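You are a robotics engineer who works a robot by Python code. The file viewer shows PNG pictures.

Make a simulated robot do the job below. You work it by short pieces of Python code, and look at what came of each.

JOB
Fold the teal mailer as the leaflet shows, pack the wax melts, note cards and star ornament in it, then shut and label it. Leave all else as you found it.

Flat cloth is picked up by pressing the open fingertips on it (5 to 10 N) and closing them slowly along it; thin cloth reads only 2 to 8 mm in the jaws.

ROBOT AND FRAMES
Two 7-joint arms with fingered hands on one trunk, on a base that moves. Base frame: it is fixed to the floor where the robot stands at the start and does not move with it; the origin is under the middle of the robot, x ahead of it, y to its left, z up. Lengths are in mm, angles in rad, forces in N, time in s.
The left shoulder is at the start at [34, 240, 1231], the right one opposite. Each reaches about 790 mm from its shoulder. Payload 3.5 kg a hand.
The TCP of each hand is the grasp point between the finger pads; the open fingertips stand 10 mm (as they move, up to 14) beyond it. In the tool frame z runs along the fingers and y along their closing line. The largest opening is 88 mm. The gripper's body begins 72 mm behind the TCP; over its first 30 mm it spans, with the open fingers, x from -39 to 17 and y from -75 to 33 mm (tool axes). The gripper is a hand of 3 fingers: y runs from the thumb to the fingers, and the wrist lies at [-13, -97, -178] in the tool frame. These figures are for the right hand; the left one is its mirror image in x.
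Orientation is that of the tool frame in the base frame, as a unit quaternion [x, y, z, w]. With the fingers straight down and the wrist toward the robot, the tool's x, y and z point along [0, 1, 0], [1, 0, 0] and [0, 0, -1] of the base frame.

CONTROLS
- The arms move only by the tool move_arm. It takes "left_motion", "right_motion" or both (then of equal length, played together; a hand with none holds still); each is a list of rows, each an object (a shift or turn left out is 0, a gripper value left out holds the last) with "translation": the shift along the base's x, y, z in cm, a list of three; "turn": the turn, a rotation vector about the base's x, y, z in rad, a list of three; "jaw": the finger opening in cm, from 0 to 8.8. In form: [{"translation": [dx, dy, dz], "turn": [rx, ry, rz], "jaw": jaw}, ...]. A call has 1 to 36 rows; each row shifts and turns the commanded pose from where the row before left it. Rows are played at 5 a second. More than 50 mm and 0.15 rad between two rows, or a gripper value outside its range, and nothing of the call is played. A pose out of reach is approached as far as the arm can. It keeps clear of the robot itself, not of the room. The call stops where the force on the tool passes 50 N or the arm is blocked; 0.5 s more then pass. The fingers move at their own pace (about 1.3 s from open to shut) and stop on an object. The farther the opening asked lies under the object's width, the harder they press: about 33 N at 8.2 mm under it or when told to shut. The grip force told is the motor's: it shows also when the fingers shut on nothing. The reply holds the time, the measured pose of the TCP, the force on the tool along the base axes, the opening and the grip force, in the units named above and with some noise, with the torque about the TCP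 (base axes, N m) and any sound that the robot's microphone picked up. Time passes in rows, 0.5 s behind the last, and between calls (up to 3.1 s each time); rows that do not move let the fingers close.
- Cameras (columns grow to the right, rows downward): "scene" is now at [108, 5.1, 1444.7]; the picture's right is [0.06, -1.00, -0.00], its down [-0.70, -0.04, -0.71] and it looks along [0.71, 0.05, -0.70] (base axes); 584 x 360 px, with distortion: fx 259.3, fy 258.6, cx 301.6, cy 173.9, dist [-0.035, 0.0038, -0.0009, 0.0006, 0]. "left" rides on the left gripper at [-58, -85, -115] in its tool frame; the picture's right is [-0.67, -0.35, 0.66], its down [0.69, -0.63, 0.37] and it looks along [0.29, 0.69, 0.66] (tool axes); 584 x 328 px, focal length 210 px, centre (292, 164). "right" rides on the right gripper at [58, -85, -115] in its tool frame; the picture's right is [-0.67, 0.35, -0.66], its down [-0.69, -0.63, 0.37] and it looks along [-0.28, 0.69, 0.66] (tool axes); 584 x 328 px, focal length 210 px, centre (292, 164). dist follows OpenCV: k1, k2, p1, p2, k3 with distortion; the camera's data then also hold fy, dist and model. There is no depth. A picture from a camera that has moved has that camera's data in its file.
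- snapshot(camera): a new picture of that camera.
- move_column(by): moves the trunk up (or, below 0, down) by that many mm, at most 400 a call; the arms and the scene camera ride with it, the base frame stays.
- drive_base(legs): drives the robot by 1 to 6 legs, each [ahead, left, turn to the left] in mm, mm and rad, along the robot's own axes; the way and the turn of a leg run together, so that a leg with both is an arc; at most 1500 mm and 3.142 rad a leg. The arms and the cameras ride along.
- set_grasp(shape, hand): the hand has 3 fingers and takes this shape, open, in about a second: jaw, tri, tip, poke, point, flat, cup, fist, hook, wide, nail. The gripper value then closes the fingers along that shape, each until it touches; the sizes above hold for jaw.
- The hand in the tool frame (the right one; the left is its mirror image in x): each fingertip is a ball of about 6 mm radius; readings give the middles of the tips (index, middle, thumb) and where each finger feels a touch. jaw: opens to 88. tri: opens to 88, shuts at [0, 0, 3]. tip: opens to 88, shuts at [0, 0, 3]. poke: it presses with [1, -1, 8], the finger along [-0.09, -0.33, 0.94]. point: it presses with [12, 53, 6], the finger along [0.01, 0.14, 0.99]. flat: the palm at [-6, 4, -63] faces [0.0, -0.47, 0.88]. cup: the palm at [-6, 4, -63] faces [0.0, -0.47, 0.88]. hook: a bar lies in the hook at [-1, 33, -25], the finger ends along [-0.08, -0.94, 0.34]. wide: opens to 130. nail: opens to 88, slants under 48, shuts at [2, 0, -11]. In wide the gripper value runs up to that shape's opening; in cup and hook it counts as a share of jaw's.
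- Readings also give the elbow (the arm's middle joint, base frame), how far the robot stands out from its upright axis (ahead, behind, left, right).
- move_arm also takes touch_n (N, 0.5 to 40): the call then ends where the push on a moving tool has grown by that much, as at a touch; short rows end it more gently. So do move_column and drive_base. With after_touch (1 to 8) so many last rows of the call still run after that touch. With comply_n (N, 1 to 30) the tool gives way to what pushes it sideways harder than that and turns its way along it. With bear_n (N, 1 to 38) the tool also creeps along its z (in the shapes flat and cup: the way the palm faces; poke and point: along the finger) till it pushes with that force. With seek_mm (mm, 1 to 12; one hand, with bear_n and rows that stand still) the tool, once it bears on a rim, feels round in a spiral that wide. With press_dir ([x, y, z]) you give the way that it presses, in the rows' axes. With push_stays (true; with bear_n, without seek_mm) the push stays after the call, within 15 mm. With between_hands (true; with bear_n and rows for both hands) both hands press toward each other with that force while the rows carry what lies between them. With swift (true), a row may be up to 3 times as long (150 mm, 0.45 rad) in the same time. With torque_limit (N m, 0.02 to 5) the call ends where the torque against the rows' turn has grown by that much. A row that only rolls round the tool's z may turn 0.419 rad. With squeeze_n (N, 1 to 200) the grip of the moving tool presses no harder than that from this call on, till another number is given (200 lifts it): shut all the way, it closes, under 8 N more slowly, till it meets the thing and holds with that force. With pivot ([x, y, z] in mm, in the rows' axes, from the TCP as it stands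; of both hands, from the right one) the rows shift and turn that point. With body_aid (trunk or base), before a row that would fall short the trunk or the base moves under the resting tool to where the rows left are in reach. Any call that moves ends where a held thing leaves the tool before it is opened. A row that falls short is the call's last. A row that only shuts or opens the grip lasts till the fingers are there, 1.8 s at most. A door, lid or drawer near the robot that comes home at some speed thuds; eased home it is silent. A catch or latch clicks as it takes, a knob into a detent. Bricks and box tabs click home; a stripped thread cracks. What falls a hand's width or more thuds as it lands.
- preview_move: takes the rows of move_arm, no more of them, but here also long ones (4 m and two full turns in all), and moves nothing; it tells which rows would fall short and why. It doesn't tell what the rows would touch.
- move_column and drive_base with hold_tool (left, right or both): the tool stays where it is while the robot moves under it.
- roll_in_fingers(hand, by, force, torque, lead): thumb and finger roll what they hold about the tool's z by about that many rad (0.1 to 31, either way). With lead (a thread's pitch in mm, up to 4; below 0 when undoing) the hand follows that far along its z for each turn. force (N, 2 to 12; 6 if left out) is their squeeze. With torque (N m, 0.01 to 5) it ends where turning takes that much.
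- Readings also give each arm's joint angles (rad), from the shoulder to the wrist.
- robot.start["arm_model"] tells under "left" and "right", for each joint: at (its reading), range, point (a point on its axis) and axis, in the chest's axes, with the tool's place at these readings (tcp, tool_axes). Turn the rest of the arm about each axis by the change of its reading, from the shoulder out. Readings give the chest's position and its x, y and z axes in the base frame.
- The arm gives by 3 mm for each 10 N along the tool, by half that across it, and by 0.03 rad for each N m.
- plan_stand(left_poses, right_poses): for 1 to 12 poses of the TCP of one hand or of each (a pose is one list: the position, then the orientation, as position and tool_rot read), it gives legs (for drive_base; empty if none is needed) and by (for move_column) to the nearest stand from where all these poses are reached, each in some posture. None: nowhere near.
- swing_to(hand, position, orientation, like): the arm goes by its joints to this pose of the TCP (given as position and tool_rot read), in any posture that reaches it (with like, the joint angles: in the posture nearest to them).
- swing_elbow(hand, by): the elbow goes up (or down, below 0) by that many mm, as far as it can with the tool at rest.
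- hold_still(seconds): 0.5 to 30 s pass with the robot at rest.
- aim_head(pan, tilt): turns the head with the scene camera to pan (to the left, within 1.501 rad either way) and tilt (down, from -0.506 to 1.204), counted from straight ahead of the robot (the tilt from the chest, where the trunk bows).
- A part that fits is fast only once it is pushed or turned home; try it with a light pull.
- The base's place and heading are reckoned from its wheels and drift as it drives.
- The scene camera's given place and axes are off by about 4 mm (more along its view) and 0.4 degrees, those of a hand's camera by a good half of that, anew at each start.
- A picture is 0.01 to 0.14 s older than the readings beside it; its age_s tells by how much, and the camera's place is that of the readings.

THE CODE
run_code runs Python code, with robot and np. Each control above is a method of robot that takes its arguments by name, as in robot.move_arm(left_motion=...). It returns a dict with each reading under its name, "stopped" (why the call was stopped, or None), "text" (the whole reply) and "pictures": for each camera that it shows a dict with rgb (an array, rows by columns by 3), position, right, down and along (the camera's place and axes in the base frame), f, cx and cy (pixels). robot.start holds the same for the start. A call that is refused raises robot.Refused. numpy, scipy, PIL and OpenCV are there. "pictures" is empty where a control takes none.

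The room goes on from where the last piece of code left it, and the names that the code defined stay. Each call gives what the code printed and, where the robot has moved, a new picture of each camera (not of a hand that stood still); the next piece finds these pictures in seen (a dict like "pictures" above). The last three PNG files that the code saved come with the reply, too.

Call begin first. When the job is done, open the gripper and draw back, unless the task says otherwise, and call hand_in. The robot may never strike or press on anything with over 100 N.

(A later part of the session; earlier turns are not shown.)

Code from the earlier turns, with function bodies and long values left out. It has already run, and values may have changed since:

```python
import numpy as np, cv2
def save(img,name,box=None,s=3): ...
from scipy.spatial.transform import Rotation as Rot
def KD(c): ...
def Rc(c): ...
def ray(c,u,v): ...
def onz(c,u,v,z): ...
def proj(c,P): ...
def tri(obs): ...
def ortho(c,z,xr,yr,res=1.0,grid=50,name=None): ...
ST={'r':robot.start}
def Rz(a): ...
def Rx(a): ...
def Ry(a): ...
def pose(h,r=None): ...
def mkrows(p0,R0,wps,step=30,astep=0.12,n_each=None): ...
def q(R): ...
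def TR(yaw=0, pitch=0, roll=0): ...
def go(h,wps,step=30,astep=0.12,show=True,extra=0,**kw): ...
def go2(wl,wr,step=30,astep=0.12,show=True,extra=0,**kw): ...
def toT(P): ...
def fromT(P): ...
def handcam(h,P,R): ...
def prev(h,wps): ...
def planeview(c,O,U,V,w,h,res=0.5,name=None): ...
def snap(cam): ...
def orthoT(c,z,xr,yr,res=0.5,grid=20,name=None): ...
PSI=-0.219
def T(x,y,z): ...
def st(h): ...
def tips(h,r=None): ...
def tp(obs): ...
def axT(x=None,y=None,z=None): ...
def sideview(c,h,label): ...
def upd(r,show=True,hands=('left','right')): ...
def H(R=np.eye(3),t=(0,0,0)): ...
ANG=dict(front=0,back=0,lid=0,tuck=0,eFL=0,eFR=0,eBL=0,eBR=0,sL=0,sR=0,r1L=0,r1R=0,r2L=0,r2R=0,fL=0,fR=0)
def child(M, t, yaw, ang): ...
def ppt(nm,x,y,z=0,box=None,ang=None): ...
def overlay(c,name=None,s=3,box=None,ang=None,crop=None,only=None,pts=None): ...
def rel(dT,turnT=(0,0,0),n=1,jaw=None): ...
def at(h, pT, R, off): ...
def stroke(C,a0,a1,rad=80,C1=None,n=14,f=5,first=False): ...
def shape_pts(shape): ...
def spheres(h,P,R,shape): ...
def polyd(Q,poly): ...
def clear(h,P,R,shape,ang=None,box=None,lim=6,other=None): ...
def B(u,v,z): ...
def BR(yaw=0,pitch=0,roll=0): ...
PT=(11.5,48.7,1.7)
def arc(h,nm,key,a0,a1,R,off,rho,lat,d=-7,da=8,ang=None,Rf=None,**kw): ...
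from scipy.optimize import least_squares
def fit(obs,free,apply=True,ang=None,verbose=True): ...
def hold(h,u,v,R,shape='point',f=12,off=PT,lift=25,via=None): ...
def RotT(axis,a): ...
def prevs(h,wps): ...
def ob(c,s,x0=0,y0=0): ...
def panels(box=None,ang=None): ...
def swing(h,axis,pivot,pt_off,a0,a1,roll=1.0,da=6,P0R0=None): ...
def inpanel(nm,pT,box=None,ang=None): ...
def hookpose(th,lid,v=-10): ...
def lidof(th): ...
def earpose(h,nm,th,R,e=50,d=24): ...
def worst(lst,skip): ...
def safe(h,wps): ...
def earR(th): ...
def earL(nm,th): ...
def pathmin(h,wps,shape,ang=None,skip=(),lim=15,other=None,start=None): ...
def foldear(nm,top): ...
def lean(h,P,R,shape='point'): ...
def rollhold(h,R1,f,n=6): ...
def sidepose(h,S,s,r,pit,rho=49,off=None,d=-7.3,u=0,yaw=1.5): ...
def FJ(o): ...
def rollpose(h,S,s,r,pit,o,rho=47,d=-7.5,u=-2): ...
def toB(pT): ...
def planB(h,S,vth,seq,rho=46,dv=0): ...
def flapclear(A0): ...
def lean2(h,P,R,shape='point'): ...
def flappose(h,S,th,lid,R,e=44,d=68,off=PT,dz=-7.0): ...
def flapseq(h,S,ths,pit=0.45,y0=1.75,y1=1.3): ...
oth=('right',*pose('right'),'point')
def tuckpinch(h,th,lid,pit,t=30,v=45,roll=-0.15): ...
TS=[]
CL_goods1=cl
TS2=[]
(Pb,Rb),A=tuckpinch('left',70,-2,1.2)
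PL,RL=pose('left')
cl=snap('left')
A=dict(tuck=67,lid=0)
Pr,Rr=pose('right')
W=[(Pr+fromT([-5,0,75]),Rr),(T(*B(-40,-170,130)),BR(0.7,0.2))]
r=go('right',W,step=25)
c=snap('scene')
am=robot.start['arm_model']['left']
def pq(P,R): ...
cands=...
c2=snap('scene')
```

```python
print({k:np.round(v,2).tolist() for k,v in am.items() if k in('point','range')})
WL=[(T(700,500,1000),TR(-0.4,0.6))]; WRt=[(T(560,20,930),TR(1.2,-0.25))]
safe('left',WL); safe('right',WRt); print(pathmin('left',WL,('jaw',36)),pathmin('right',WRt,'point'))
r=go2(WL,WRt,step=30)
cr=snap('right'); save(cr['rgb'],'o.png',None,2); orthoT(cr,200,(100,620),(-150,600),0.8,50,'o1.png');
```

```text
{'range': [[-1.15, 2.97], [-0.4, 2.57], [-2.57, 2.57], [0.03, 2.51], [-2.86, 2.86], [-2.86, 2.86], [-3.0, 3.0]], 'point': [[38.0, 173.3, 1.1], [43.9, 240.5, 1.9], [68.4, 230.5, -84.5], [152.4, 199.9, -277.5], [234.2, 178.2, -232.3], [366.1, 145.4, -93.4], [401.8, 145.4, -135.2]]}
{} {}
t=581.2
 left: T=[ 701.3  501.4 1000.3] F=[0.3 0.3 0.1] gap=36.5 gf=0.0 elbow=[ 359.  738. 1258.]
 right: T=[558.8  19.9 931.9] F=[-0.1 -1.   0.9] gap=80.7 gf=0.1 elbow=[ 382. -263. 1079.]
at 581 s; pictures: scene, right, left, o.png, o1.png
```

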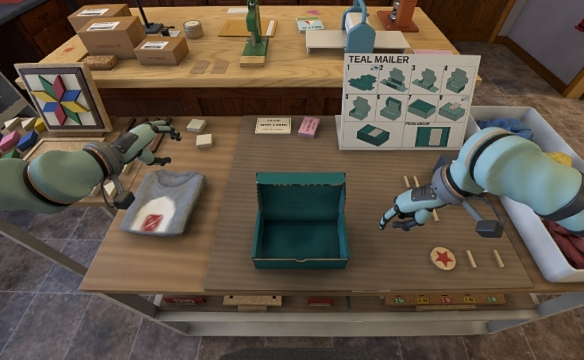

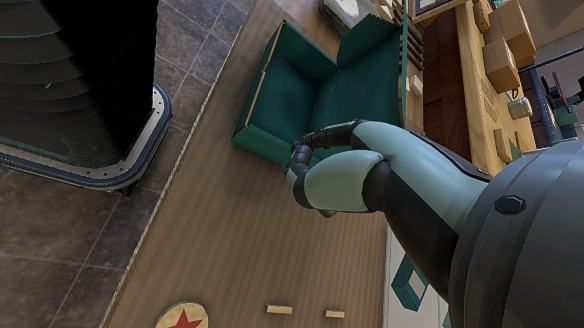

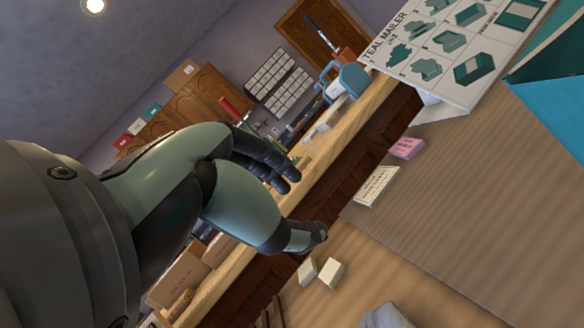

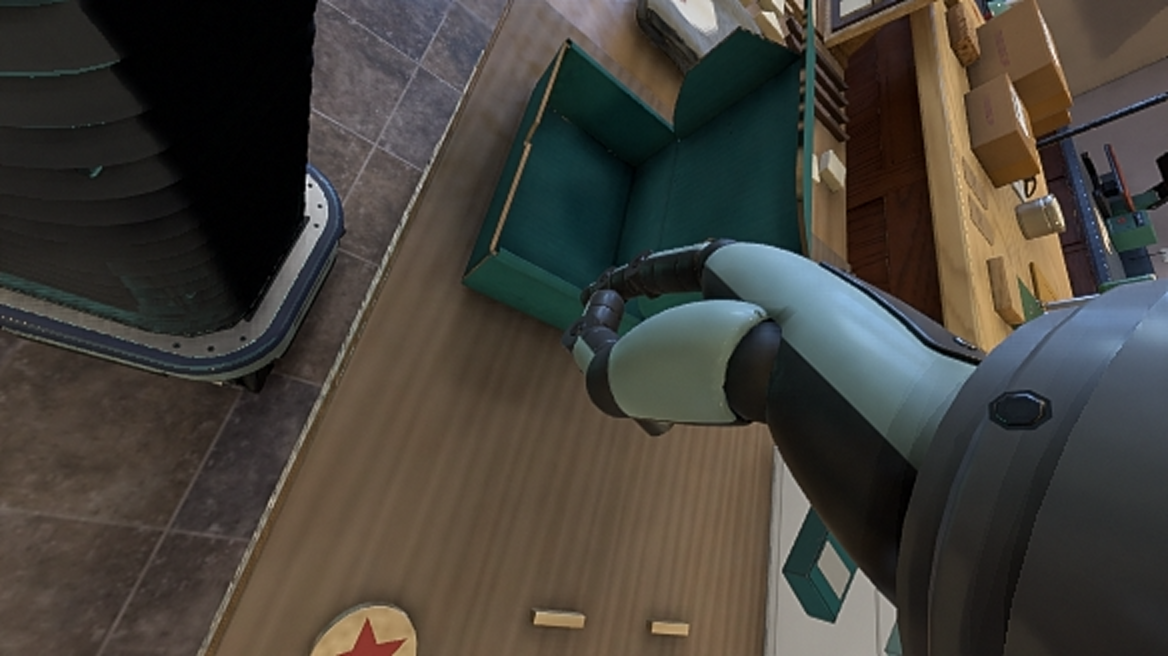

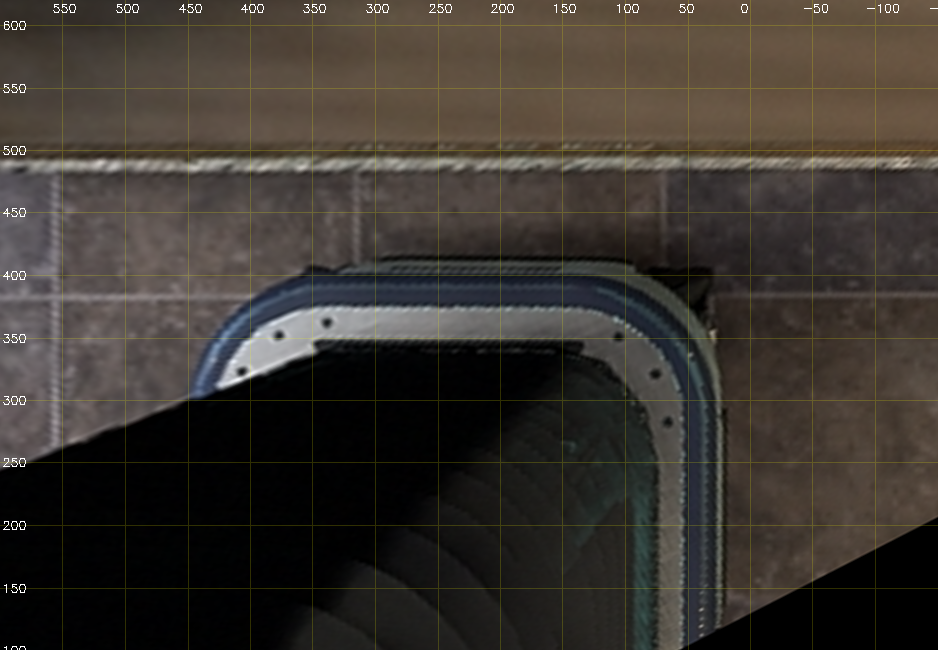

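```python
def rob(r=None):
    r=r or ST['r']; x,y,hd=r['robot x, y, heading']; ch=np.array(r['chest position']); ax=np.array(r['chest axes'])
    print('axis T',toT([x,y,0]).round(1)[:2],'heading',round(hd-PSI,3),'chest',toT(ch).round(),'shL',toT(ch+44*ax[0]+240*ax[1]).round(),'shR',toT(ch+44*ax[0]-240*ax[1]).round(),'travel',r['trunk travel left (down, up)'],'out',r['stands out'])
rob()
WRt=[(T(590,-40,960),TR(0.6,0.3))]; safe('right',WRt); go('right',WRt,show=False)
r=upd(robot.drive_base(legs=[[0,100,0]],hold_tool='left')); rob()
r=upd(robot.move_column(by=-120,hold_tool='both')); rob()
```

```text
axis T [182.7 226.9] heading 0.004 chest [ 191.  229. 1169.] shL [ 235.  469. 1164.] shR [ 235.  -11. 1164.] travel [-246.0, 208.0] out [555.0, 232.0, 584.0, 561.0]
t=585.6
 left: T=[700.5 500.9 999.3] F=[ 0.4  0.6 -0.5] gap=36.5 gf=0.0 elbow=[ 432.  788. 1263.]
 right: T=[591.3  59.6 960.4] F=[ 0.8 -1.   0. ] gap=80.7 gf=0.0 elbow=[ 240. -182. 1033.]
axis T [187.4 330.7] heading 0.001 chest [ 190.  329. 1169.] shL [ 234.  569. 1163.] shR [ 233.   89. 1164.] travel [-245.0, 209.0] out [555.0, 232.0, 538.0, 588.0]
t=588.1
 left: T=[700.  499.2 998.8] F=[ 0.  -0.9 -0.5] gap=36.5 gf=0.1 elbow=[ 397.  818. 1177.]
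 right: T=[592.1  57.6 960.1] F=[ 0.1  0.6 -0.2] gap=80.7 gf=0.1 elbow=[ 285. -213.  989.]
axis T [187.5 330.5] heading 0.001 chest [ 239.  327. 1040.] shL [ 282.  567. 1028.] shR [ 281.   87. 1028.] travel [-125.0, 329.0] out [555.0, 238.0, 564.0, 611.0]
at 588 s; pictures: scene, right
```

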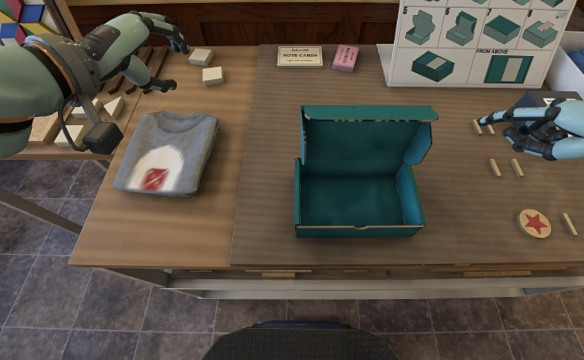

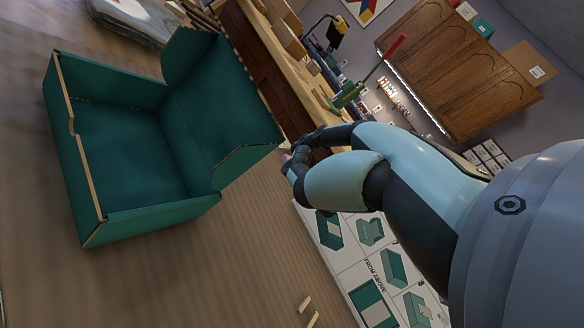

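```python
r=upd(robot.drive_base(legs=[[-5,0,0],[0,0,-0.5]],hold_tool='left')); rob()
r=upd(robot.move_column(by=-35,hold_tool='both')); rob()
upd(robot.aim_head(pan=0.45,tilt=0.5),False)
for k,(P,R) in cands.items(): print(k,prevs('left',[(P+[0,0,40],R),(P,R)])[:250].replace('\n',' | '))
c=snap('scene'); overlay(c,'o.png',2)
```

```text
t=589.6
 left: T=[700.4 499.8 998.9] F=[-0.3 -0.8  0.2] gap=36.5 gf=0.1 elbow=[ 394.  821. 1164.]
 right: T=[574.5  40.6 958.7] F=[ 0.4 -0.2 -0.1] gap=80.7 gf=0.0 elbow=[ 252. -216.  986.]
  > cut short: leg 2
axis T [181.5 326.7] heading -0.042 chest [ 236.  324. 1041.] shL [ 289.  561. 1028.] shR [ 268.   82. 1028.] travel [-127.0, 327.0] out [552.0, 238.0, 575.0, 611.0]
t=591.2
 left: T=[ 701.3  498.7 1000.2] F=[-0.2 -0.5  0.6] gap=36.5 gf=0.1 elbow=[ 389.  823. 1134.]
 right: T=[574.   40.5 959.1] F=[-0.2 -1.3 -0.2] gap=80.7 gf=0.0 elbow=[ 267. -218.  968.]
  > left hand out of reach, approached as far as the arm can: row 1
axis T [181.5 326.7] heading -0.042 chest [ 249.  323. 1010.] shL [301. 561. 995.] shR [279.  81. 995.] travel [-99.0, 356.0] out [552.0, 241.0, 577.0, 611.0]
wax tilt .8 left hand would fall short: row 1, 2 (row 1: the arm is stretched; short by 99.0 mm and 0.279 rad; no clear posture reaches the last pose from here; it does with the base 200.0 mm ahead and 0.0 to the left; with body_aid the robot looks for a place f
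wax tilt 1.1 left hand would fall short: row 1, 2 (row 1: the arm is stretched; short by 62.0 mm and 0.192 rad; no clear posture reaches the last pose from here; it does with the base 200.0 mm ahead and 0.0 to the left; with body_aid the robot looks for a place f
wax drag left hand would fall short: row 1, 2 (row 1: the arm is stretched; short by 9.0 mm and 0.0 rad; the last pose is in reach with the trunk moved by -50.0 mm; with body_aid the robot looks for a place from which the rows are in reach)
cards drag every row is in reach
cards wide left hand would fall short: row 1, 2 (row 1: the arm is stretched; short by 91.0 mm and 0.14 rad; no clear posture reaches the last pose from here; it does with the base 200.0 mm ahead and 0.0 to the left; with body_aid the robot looks for a place fr
at 593 s; pictures: scene, right, o.png
```

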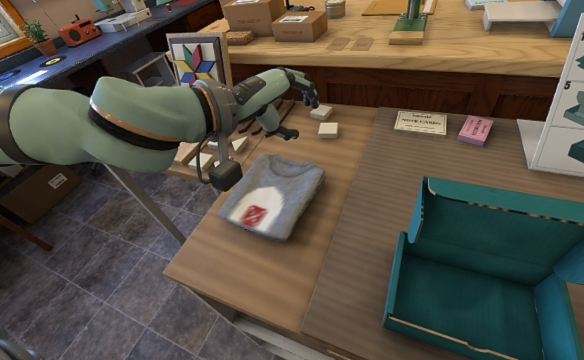

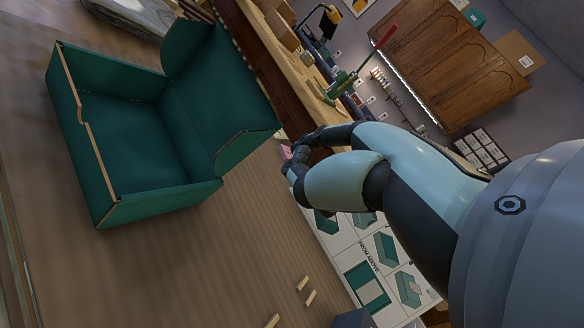

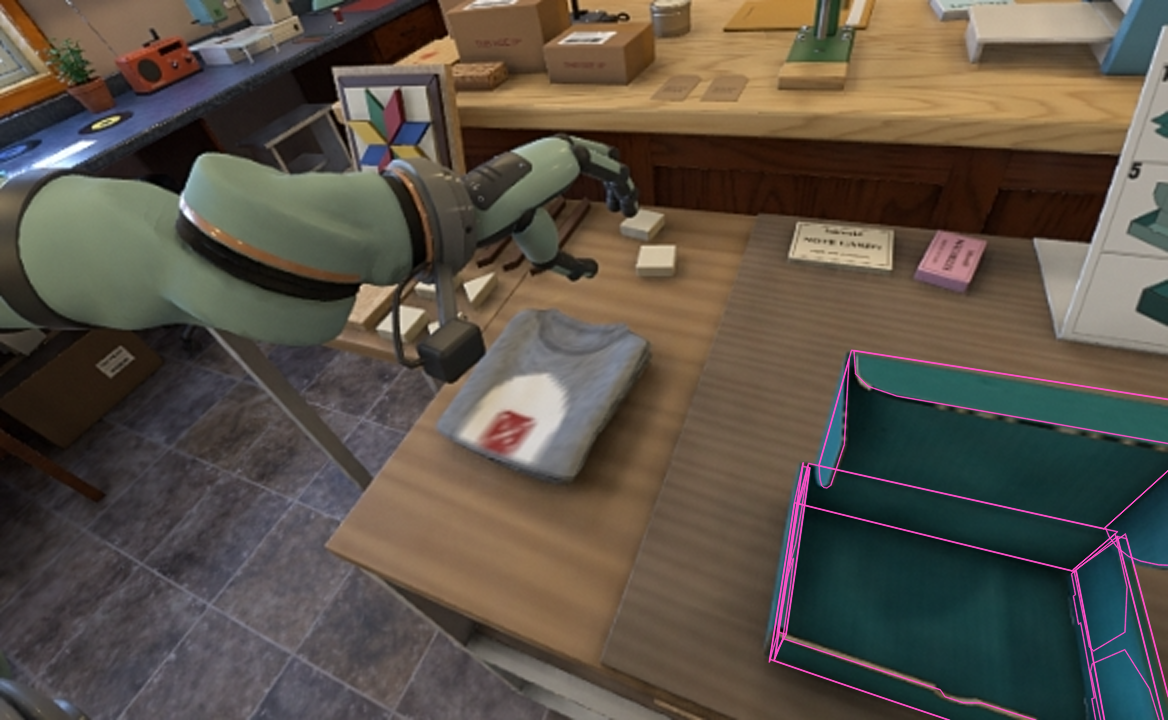

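```python
WL=[(T(900,440,900),TR(-0.3,0.5))]; safe('left',WL); r=go('left',WL)
cl=snap('left'); CL_goods2=cl
r=upd(robot.drive_base(legs=[[0,0,-0.46]],hold_tool='left')); rob()
for k,(P,R) in cands.items(): print(k,prevs('left',[(P+[0,0,40],R),(P,R)])[:250].replace('\n',' | '))
c=snap('scene'); overlay(c,'o.png',2); save(cl['rgb'],'o1.png',None,2)
```

```text
t=594.7
 left: T=[898.4 440.8 899.2] F=[-0.4  0.1  0.1] gap=36.5 gf=0.0 elbow=[ 560.  696. 1135.]
t=598.9
 left: T=[899.4 433.4 899.2] F=[-0.   0.2  0.3] gap=36.5 gf=0.0 elbow=[ 564.  714. 1082.]
 right: T=[ 402.6 -108.   958.9] F=[0.7 0.1 0. ] gap=80.7 gf=0.1 elbow=[  11. -199.  966.]
axis T [179.  327.7] heading -0.514 chest [ 240.  291. 1009.] shL [394. 480. 994.] shR [159.  61. 994.] travel [-99.0, 355.0] out [611.0, 261.0, 596.0, 611.0]
wax tilt .8 every row is in reach
wax tilt 1.1 every row is in reach
wax drag every row is in reach
cards drag every row is in reach
cards wide left hand would fall short: row 2 (row 2: the arm is stretched; short by 10.0 mm and 0.0 rad; the last pose is in reach with the trunk moved by -50.0 mm; with body_aid the robot looks for a place from which the rows are in reach)
at 599 s; pictures: scene, right, left, o.png, o1.png
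```

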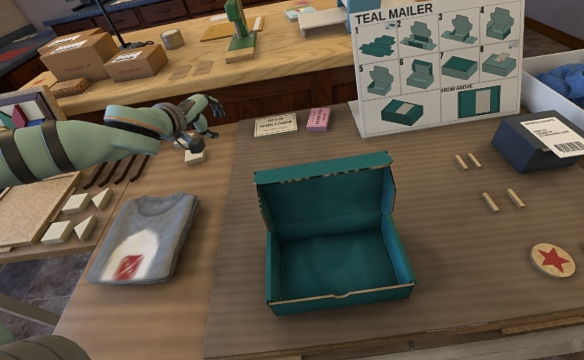

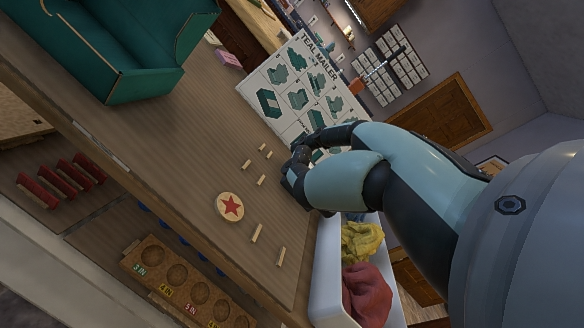

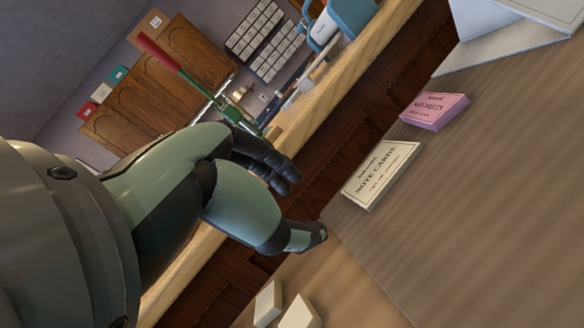

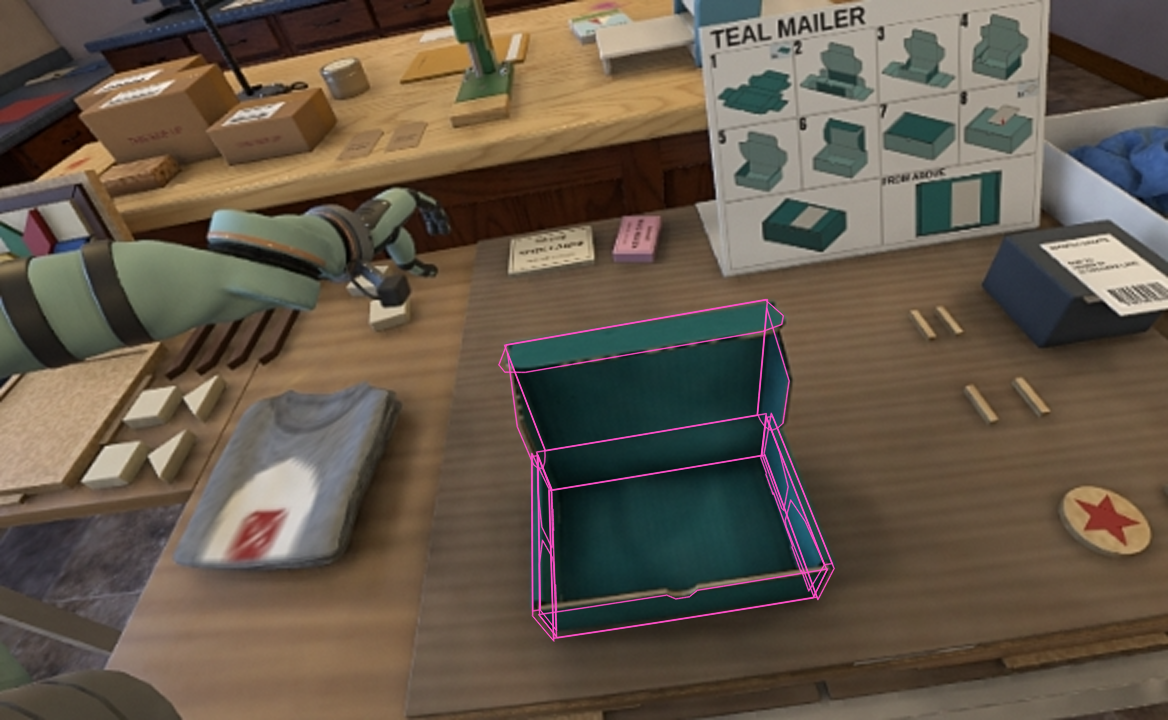

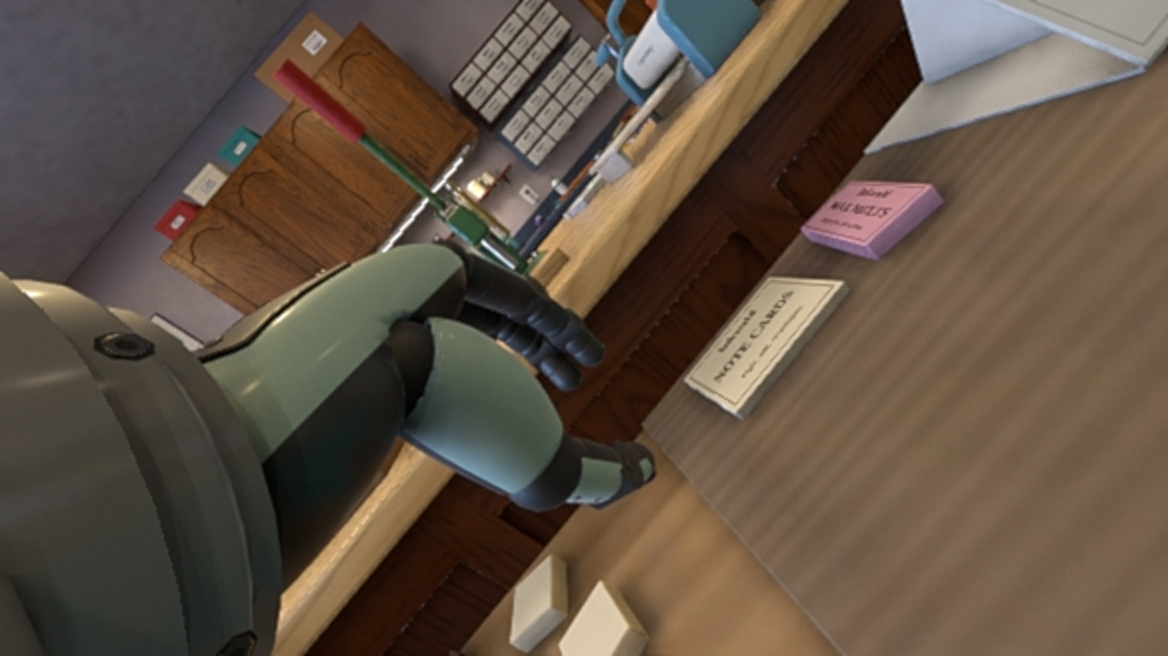

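```python
cA=snap('left')
WL=[(T(985,345,850),TR(-0.25,0.15))]; safe('left',WL); r=go('left',WL,extra=2)
cB=snap('left'); save(cB['rgb'],'o.png',(270,0,584,230),4); save(cA['rgb'],'o1.png',(320,70,500,230),6)
```

```text
t=601.4
 left: T=[986.4 346.9 851.1] F=[-1.   1.  -0.5] gap=36.5 gf=0.0 elbow=[ 670.  572. 1118.]
  > left_mean force: [0.24, 0.13, -0.28]
  > right_mean force: [0.08, 0.04, 0.02]
at 601 s; pictures: scene, left, o.png, o1.png
```

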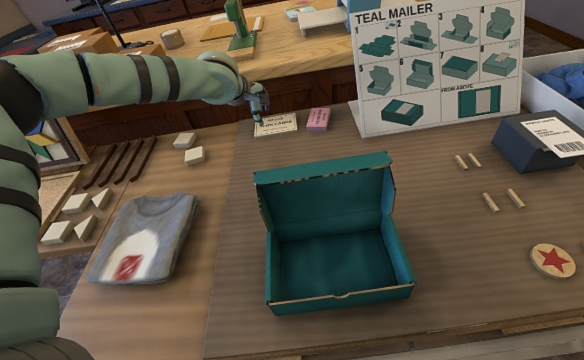

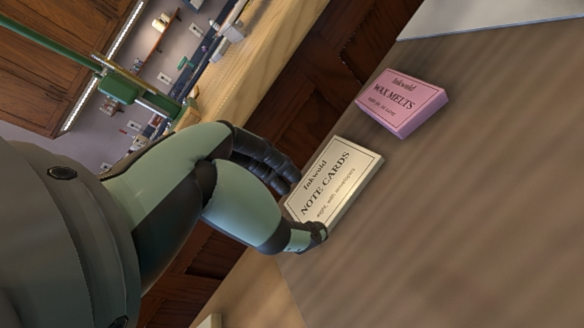

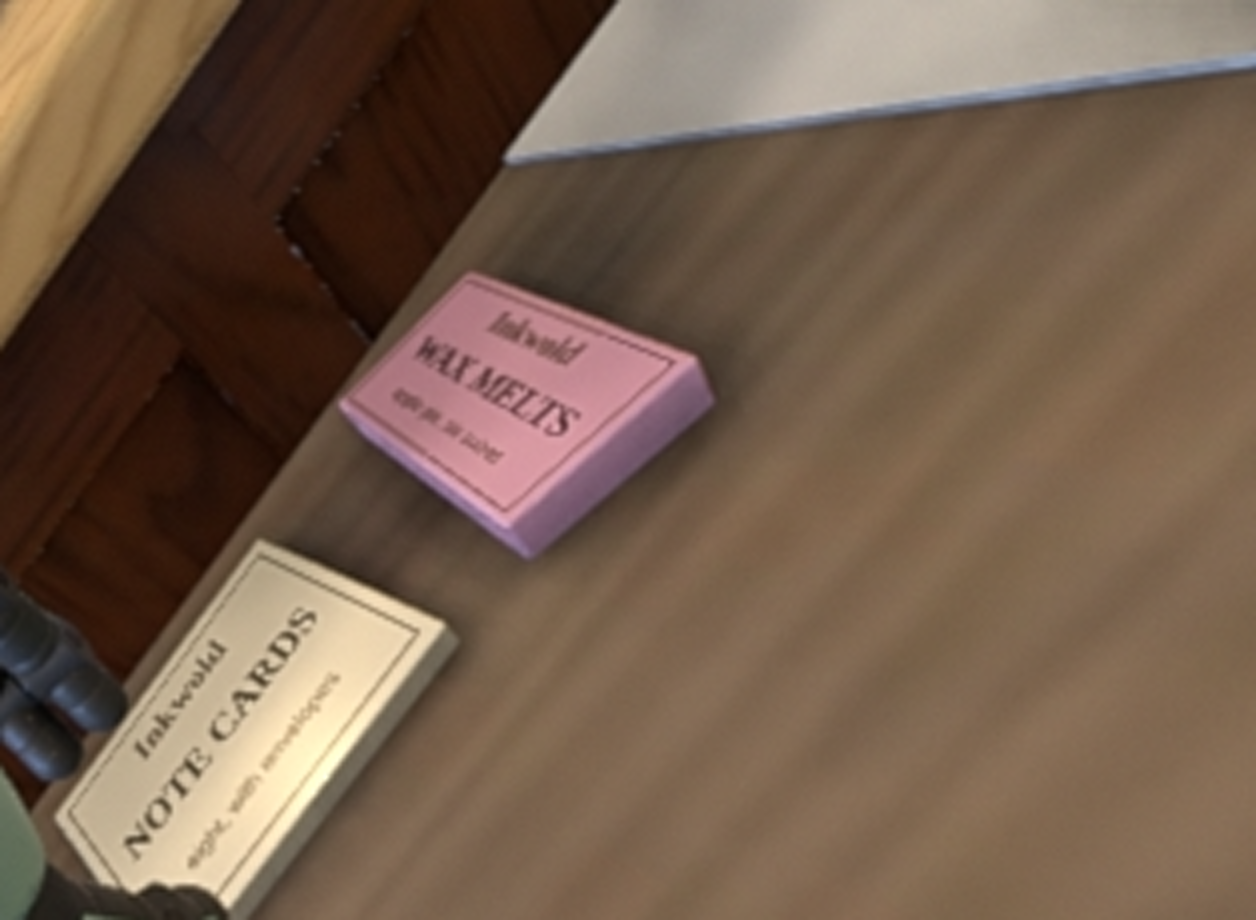

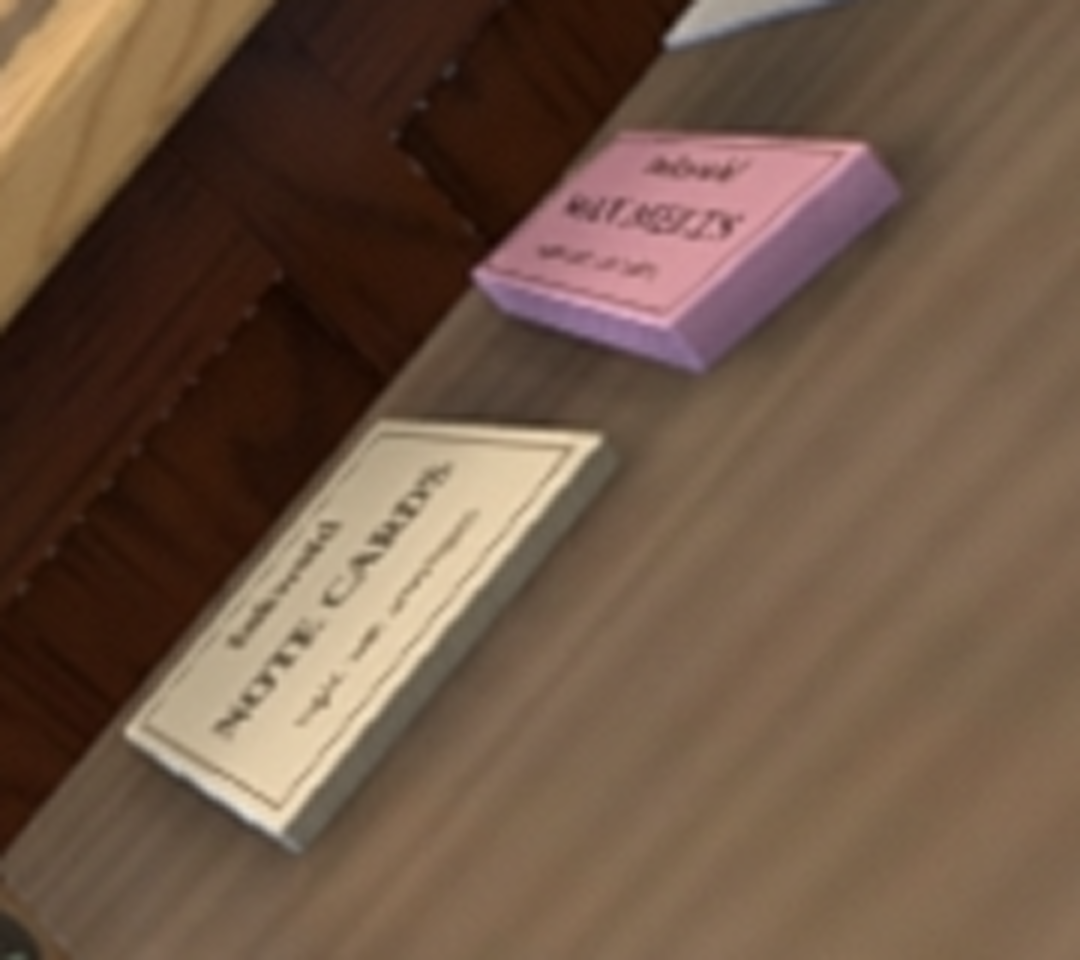

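```python
def fitcub(obs,x0,fix=None,z0=749.):
    # obs: (cam,(sx,sy,top),uv); params cx,cy,yaw,Lx,Ly,H
    fix=fix or {}
    def pts(x,s):
        x=x.copy()
        for k,v in fix.items(): x[k]=v
        return Rz(x[2])@np.array([s[0]*x[3]/2,s[1]*x[4]/2,0])+[x[0],x[1],z0+s[2]*x[5]]
    def res(x): return np.concatenate([proj(c_,fromT(pts(x,s)))[0]-np.array(uv) for c_,s,uv in obs])
    s=least_squares(res,np.array(x0,float),loss='soft_l1'); x=s.x
    for k,v in fix.items(): x[k]=v
    print(x.round(2),np.hypot(*res(x).reshape(-1,2).T).round(1)); return x
def oc(c_,s,x0,y0): return lambda sg,u,v:(c_,sg,(x0+(u+0.5)/s-0.5,y0+(v+0.5)/s-0.5))
a_=oc(cA,6,320,70); b_=oc(cB,4,270,0)
WAX=fitcub([b_((1,-1,1),470,272),b_((1,1,1),337,404),b_((-1,1,1),510,532),b_((-1,-1,1),697,355),b_((-1,-1,0),716,402),b_((-1,1,0),530,560),
 a_((1,-1,1),620,131),a_((1,1,1),472,275),a_((-1,1,1),672,327),a_((-1,-1,1),868,143),a_((-1,-1,0),904,196),a_((-1,1,0),702,375)],[1069,204,-0.26,96,56,16])
CARD=fitcub([b_((1,-1,1),259,539),b_((1,1,1),54,817),b_((-1,-1,1),448,624),b_((-1,-1,0),460,643),
 a_((1,-1,1),379,420),a_((1,1,1),124,736),a_((-1,1,1),281,832),a_((-1,-1,1),604,434),a_((-1,-1,0),620,462),a_((-1,1,0),298,854)],[1080,334,0,90,128,8])
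```

```text
[1064.93  200.88   -0.26   95.01   57.23   17.32] [0.5 0.1 2.1 0.3 0.6 0.4 0.9 0.6 0.9 0.7 0.9 0.9]
[1073.34  333.2     0.     89.25  127.46    9.7 ] [0.1 0.3 1.  0.8 0.8 0.4 0.7 0.8 1.2 1. ]
at 601 s; pictures: none, as the robot has not moved
```

```python
PT2=(11.2,51.8,-0.3)
r=upd(robot.set_grasp(shape='point',hand='left'),False)
Rd=TR(-0.45,0.3)
Pd=at('left',(1048,205.5,749+17.5+6),Rd,PT2)
W=[(Pd+[0,0,40],Rd),(Pd+[0,0,5],Rd)]
safe('left',W+[(Pd,Rd),(Pd+fromT([-190,25,0]),Rd)])
r=go('left',W,step=20,extra=1)
r=upd(robot.move_arm(left_motion=[{}]*8,bear_n=4,press_dir=[0,0,-1]),True,('left',)); print(tips('left').round(1))
```

```text
t=605.3
 left: T=[1008.5  236.5  760.8] F=[0.3 0.1 0.5] gap=80.6 gf=0.0 elbow=[ 708.  501. 1044.]
t=607.2
 left: T=[1006.9  236.3  754.3] F=[-1.1 -0.1  2.6] gap=0.2 gf=0.0 elbow=[ 705.  495. 1035.]
  > left_mean force: [-0.15, 0.03, 1.26]
  > left_touch: [[-12.2, 51.8, 2.6], -, -]
  > right_mean force: [-0.03, -0.05, -0.29]
[[1046.5  202.8  771. ]
 [ 992.3  251.9  798.1]
 [1016.3  214.9  784.2]]
at 607 s; pictures: scene, left
```

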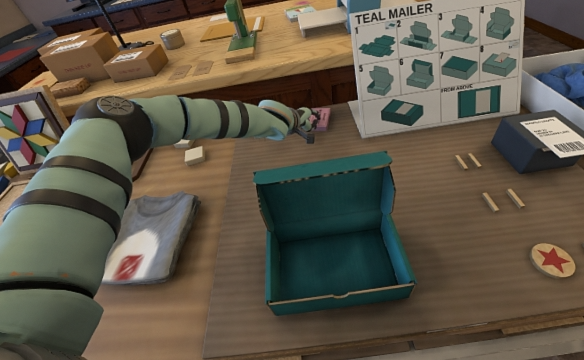

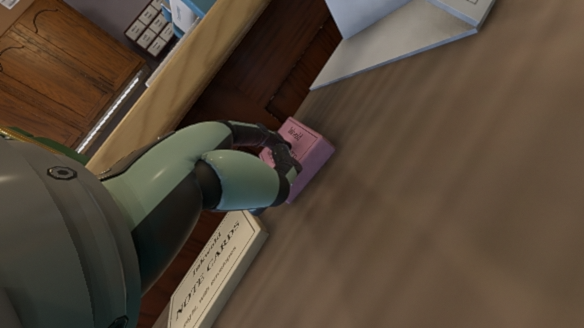

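```python
P0_,R0_=pose('left'); tip=np.array(ST['r']['left_fingertips'][0]); Q0=P0_+R0_@tip
W=[]
for k in range(1,13):
    f=k/12; R=Rz(-0.5*f)@R0_; Q=Q0+fromT([-140,36,0])*f; W.append((Q-R@tip,R))
safe('left',W); print(pathmin('left',W,'point',skip=('table',),lim=60))
r=upd(robot.move_arm(left_motion=[{}]*3+mkrows(P0_,R0_,W)+[{}]*2,bear_n=4,press_dir=[0,0,-1]),True,('left',)); print(tips('left').round(1))
P1_,R1_=pose('left'); W=[(P1_+[0,0,45],R1_)]; r=go('left',W,step=15,extra=2)
cl=snap('left'); c=snap('scene'); save(cl['rgb'],'o.png',(200,40,480,290),4)
```

```text
{}
t=611.0
 left: T=[887.6 287.2 739.3] F=[ 1.2 -0.2  0.7] gap=0.2 gf=0.1 elbow=[ 675.  608. 1039.]
  > left_mean force: [-0.13, 0.18, 0.05]
  > left_touch: [[-11.6, 51.1, 4.8], -, -]
  > right_mean force: [-0.22, 0.12, -0.08]
[[906.6 239.1 754.7]
 [882.2 307.8 783.1]
 [885.6 263.9 769.2]]
t=612.0
 left: T=[889.6 288.4 781.8] F=[-0.8 -0.1  0.3] gap=0.2 gf=0.0 elbow=[ 666.  607. 1082.]
  > left_mean force: [-0.11, 0.03, 0.08]
  > right_mean force: [0.38, 0.37, -0.26]
at 612 s; pictures: scene, left, o.png
```

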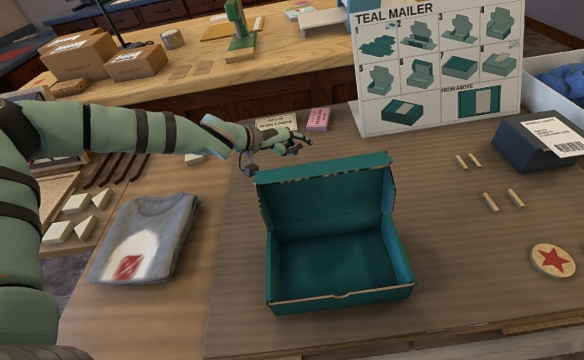

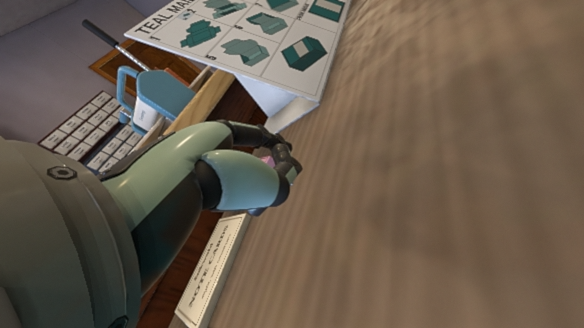

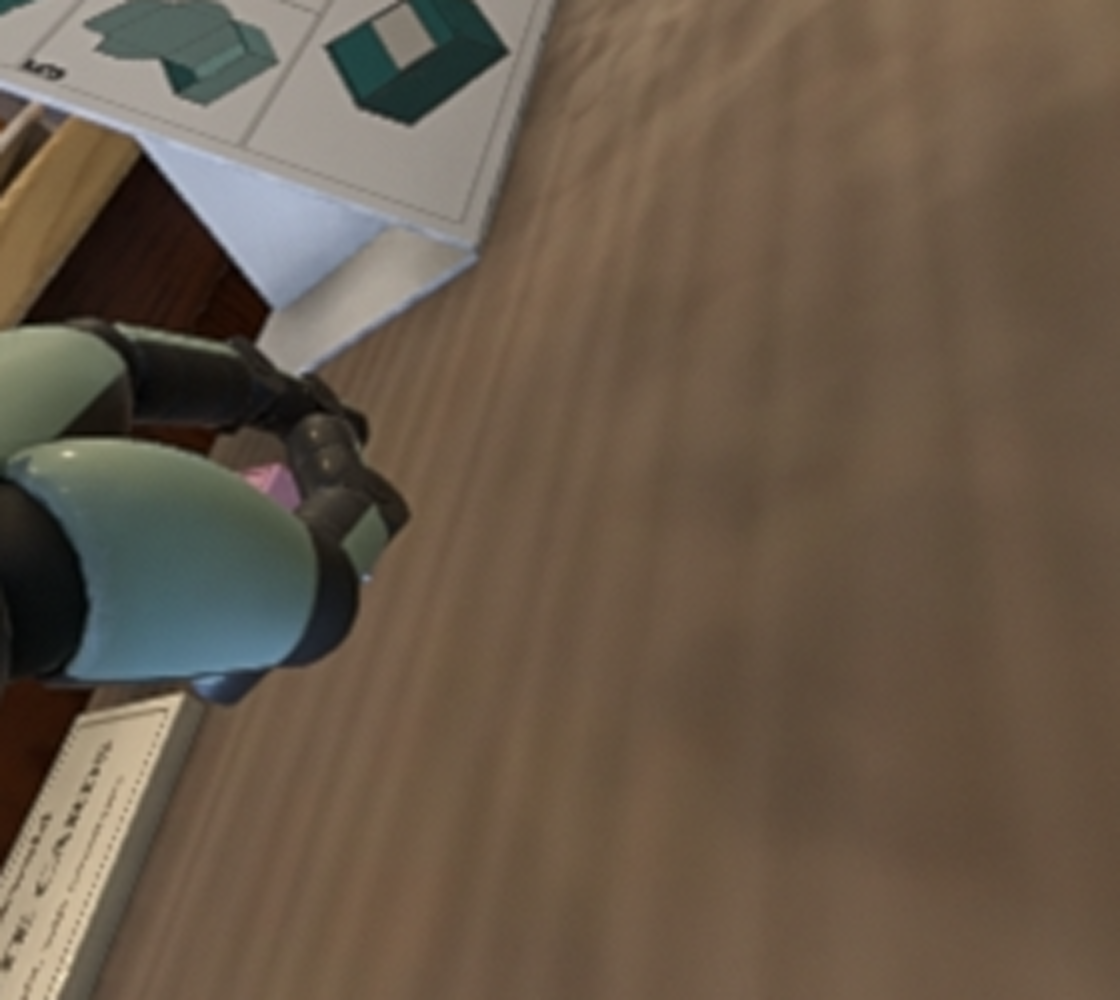

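```python
PLh=T(930,330,860); W=[(PLh,TR(-1.3,0,0.4))]; safe('left',W); go('left',W,show=False)
upd(robot.set_grasp(shape='jaw',hand='left'),False)
axw=np.array([np.cos(WAX[2]),np.sin(WAX[2]),0])
for tilt in (0.3,0.45,0.55,0.65):
  for back in (0,12):
    R=TR(WAX[2]-np.pi/2,0,tilt); P=T(*(np.array([WAX[0],WAX[1],749+12.])-back*axw))
    print(tilt,back,prevs('left',[(P+[0,0,35],R),(P,R)])[:150].replace('\n',' | '))
c=snap('scene'); orthoT(c,766.5,(980,1160),(130,430),0.3,20,'o1.png');
```

```text
0.3 0 left hand would fall short: row 1, 2 (row 1: the arm is stretched; short by 62.0 mm and 0.175 rad; no clear posture reaches the last pose from here; i
0.3 12 left hand would fall short: row 1, 2 (row 1: the arm is stretched; short by 53.0 mm and 0.157 rad; no clear posture reaches the last pose from here; i
0.45 0 left hand would fall short: row 1, 2 (row 1: the arm is stretched; short by 46.0 mm and 0.122 rad; no clear posture reaches the last pose from here; i
0.45 12 left hand would fall short: row 1, 2 (row 1: the arm is stretched; short by 34.0 mm and 0.105 rad; no clear posture reaches the last pose from here; i
0.55 0 left hand would fall short: row 1, 2 (row 1: the arm is stretched; short by 33.0 mm and 0.087 rad; no clear posture reaches the last pose from here; i
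0.55 12 left hand would fall short: row 1, 2 (row 1: the arm is stretched; short by 21.0 mm and 0.052 rad; the last pose is in reach with the trunk moved by -
0.65 0 left hand would fall short: row 1, 2 (row 1: the arm is stretched; short by 19.0 mm and 0.052 rad; the last pose is in reach with the trunk moved by -
0.65 12 left hand would fall short: row 1, 2 (row 1: the arm is stretched; short by 6.0 mm and 0.017 rad; the last pose is in reach with the trunk moved by -5
at 616 s; pictures: scene, left, o1.png
```

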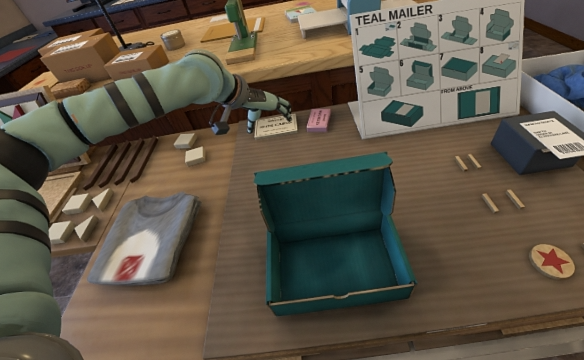

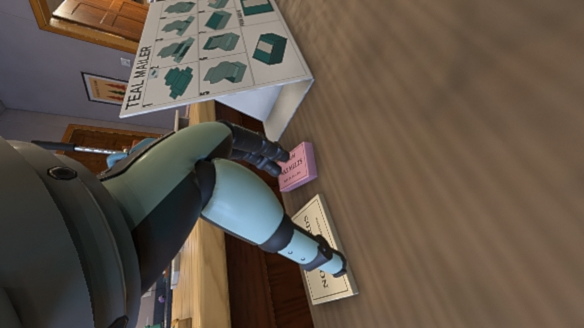

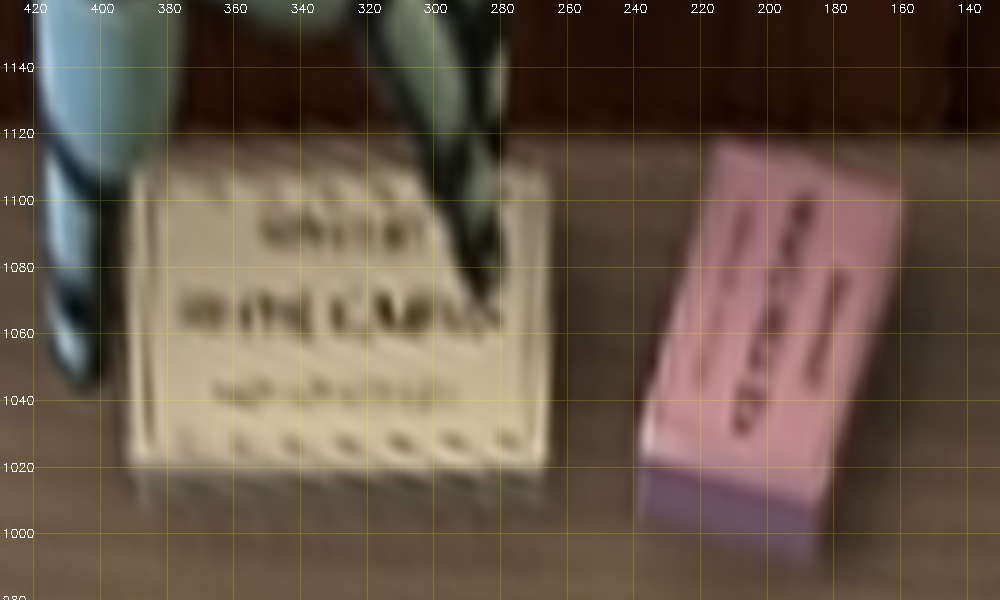

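```python
r=upd(robot.move_column(by=-70,hold_tool='both')); rob()
for tilt in (0.45,0.55,0.62):
  for back in (0,12,20):
    R=TR(WAX[2]-np.pi/2,0,tilt); P=T(*(np.array([WAX[0],WAX[1],749+12.])-back*axw))
    print(tilt,back,prevs('left',[(P+[0,0,35],R),(P,R)])[:120].replace('\n',' | '))
R=TR(0,0,0); P=T(1073,333,750); print(prevs('left',[(P+[0,0,35],R),(P,R)])[:120])
```

```text
t=619.7
 left: T=[929.2 329.7 862.7] F=[-0.1 -1.1  0.5] gap=79.0 gf=0.1 elbow=[669. 634. 984.]
 right: T=[ 403.9 -107.1  958.6] F=[-0.4  0.9 -0.7] gap=80.7 gf=0.0 elbow=[  54. -225.  920.]
axis T [179.  327.8] heading -0.512 chest [274. 272. 924.] shL [426. 462. 904.] shR [190.  44. 904.] travel [-29.0, 425.0] out [706.0, 261.0, 576.0, 609.0]
0.45 0 left hand would fall short: row 1, 2 (row 1: the arm is stretched; short by 11.0 mm and 0.035 rad; no clear posture reac
0.45 12 every row is in reach
0.45 20 every row is in reach
0.55 0 every row is in reach
0.55 12 every row is in reach
0.55 20 every row is in reach
0.62 0 every row is in reach
0.62 12 every row is in reach
0.62 20 every row is in reach
every row is in reach
at 620 s; pictures: scene
```

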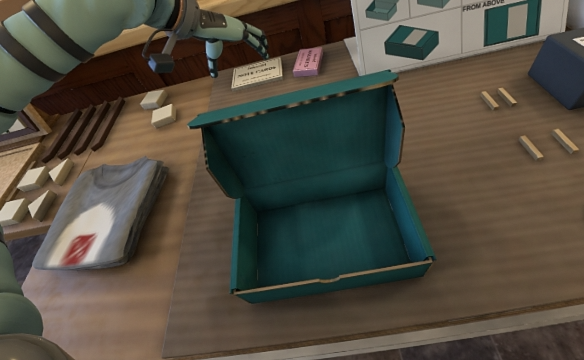

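```python
def cubpts(x,z0=749.):
    return np.array([Rz(x[2])@np.array([a*x[3]/2,b*x[4]/2,0])+[x[0],x[1],z0+t*x[5]] for t in (0,1) for a,b in ((1,1),(1,-1),(-1,-1),(-1,1))])
Rw=TR(WAX[2]-np.pi/2,0,0.5); Pw=T(*(np.array([WAX[0],WAX[1],749+12.])-8*axw))
W=[(Pw+fromT([-30,10,55]),Rw,74),(Pw+[0,0,32],Rw,74)]
safe('left',W+[(Pw,Rw)]); r=go('left',W,step=20,extra=2); print(tips('left').round(1))
cl=snap('left'); overlay(cl,'o.png',3,only=[],pts=np.vstack([cubpts(WAX),cubpts(CARD)]),crop=(180,40,480,328))
```

```text
t=625.3
 left: T=[1057.6  202.3  793.2] F=[ 0.7  0.9 -0.2] gap=71.6 gf=0.0 elbow=[744. 427. 922.]
  > left_mean force: [0.05, -0.26, -0.04]
  > right_mean force: [-0.09, -0.08, 0.05]
[[1043.5  161.2  788.3]
 [1055.   158.2  794.8]
 [1070.6  245.2  791.6]]
at 625 s; pictures: scene, left, o.png
```

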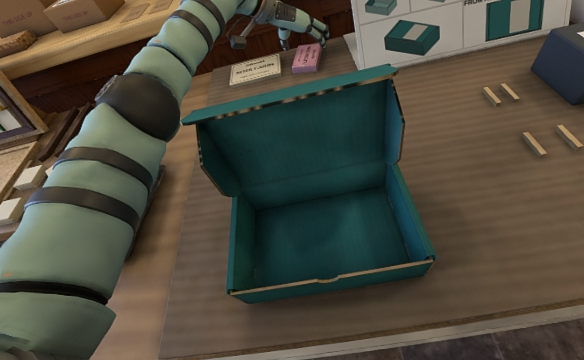

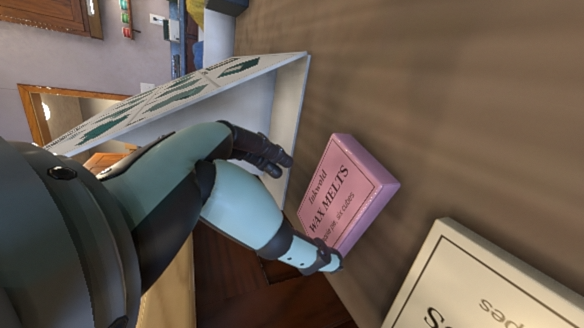

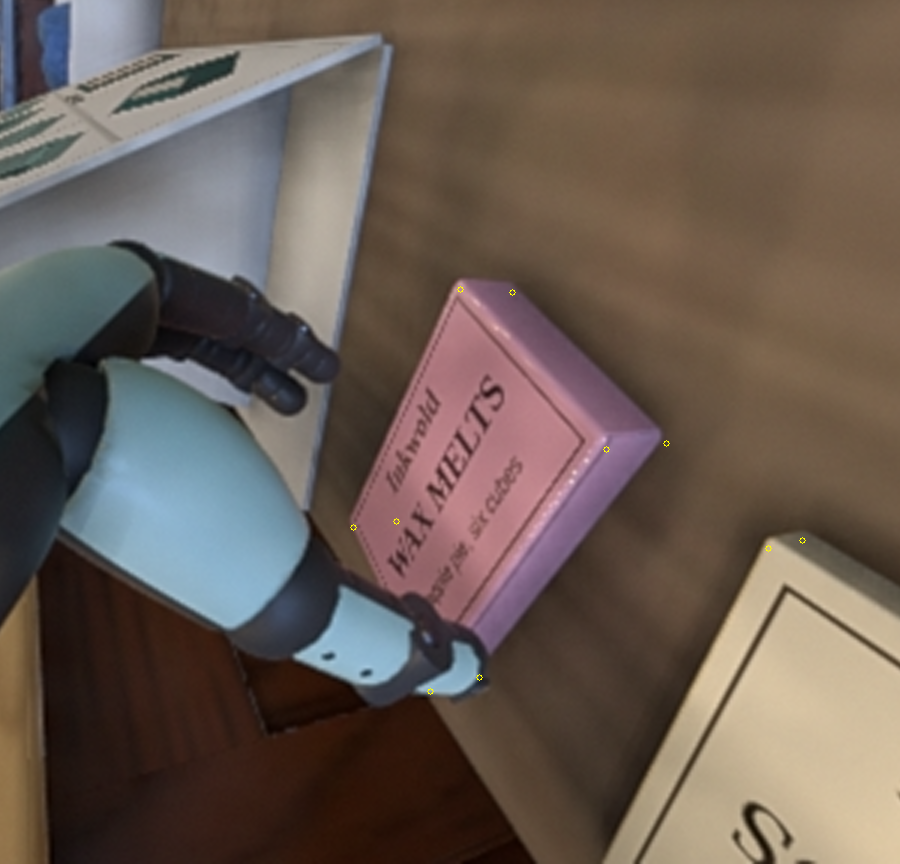

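```python
Pw2=Pw+fromT([-0.5,-2,0])
r=go('left',[(Pw2+[0,0,12],Rw,74),(Pw2,Rw,74)],step=8,touch_n=3,extra=1); print(tips('left').round(1))
r=upd(robot.move_arm(left_motion=[{'jaw':0}]+[{}]*2,squeeze_n=12),True,('left',)); print(tips('left').round(1))
P1_,R1_=pose('left'); r=go('left',[(P1_+fromT([-8,2,25]),R1_)],step=8,extra=3)
cl=snap('left'); save(cl['rgb'],'o.png',(180,40,480,328),3)
```

```text
t=627.0
 left: T=[1056.4  201.9  760.3] F=[-0.2 -0.1  0.1] gap=71.6 gf=0.1 elbow=[743. 432. 901.]
  > left_touch: [[-7.5, 46.7, 7.5], -, -]
[[1042.3  160.8  755.7]
 [1053.8  157.9  762.2]
 [1069.4  244.8  758.5]]
t=628.5
 left: T=[1054.6  201.   761.2] F=[-1.4 -0.4  2.3] gap=52.5 gf=12.0 elbow=[743. 434. 901.]
  > left_mean force: [-0.71, -0.5, 2.47]
  > left_touch: [[-5.0, 31.2, 5.1], [9.9, 28.2, 3.3], [0.5, -27.4, 2.9]]
  > right_mean force: [0.04, 0.07, 0.09]
[[1044.1  169.5  757.2]
 [1055.7  166.9  763.7]
 [1064.2  231.4  758.1]]
t=630.6
 left: T=[1049.   202.2  783.9] F=[-0.6  0.3 -1. ] gap=52.2 gf=11.9 elbow=[745. 447. 910.]
  > left_mean force: [0.06, 0.1, -1.08]
  > left_touch: [[-4.7, 29.4, 3.1], [8.7, 28.6, 3.0], [-0.2, -29.4, 3.0]]
  > right_mean force: [-0.15, -0.07, 0.06]
at 631 s; pictures: scene, left, o.png
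```

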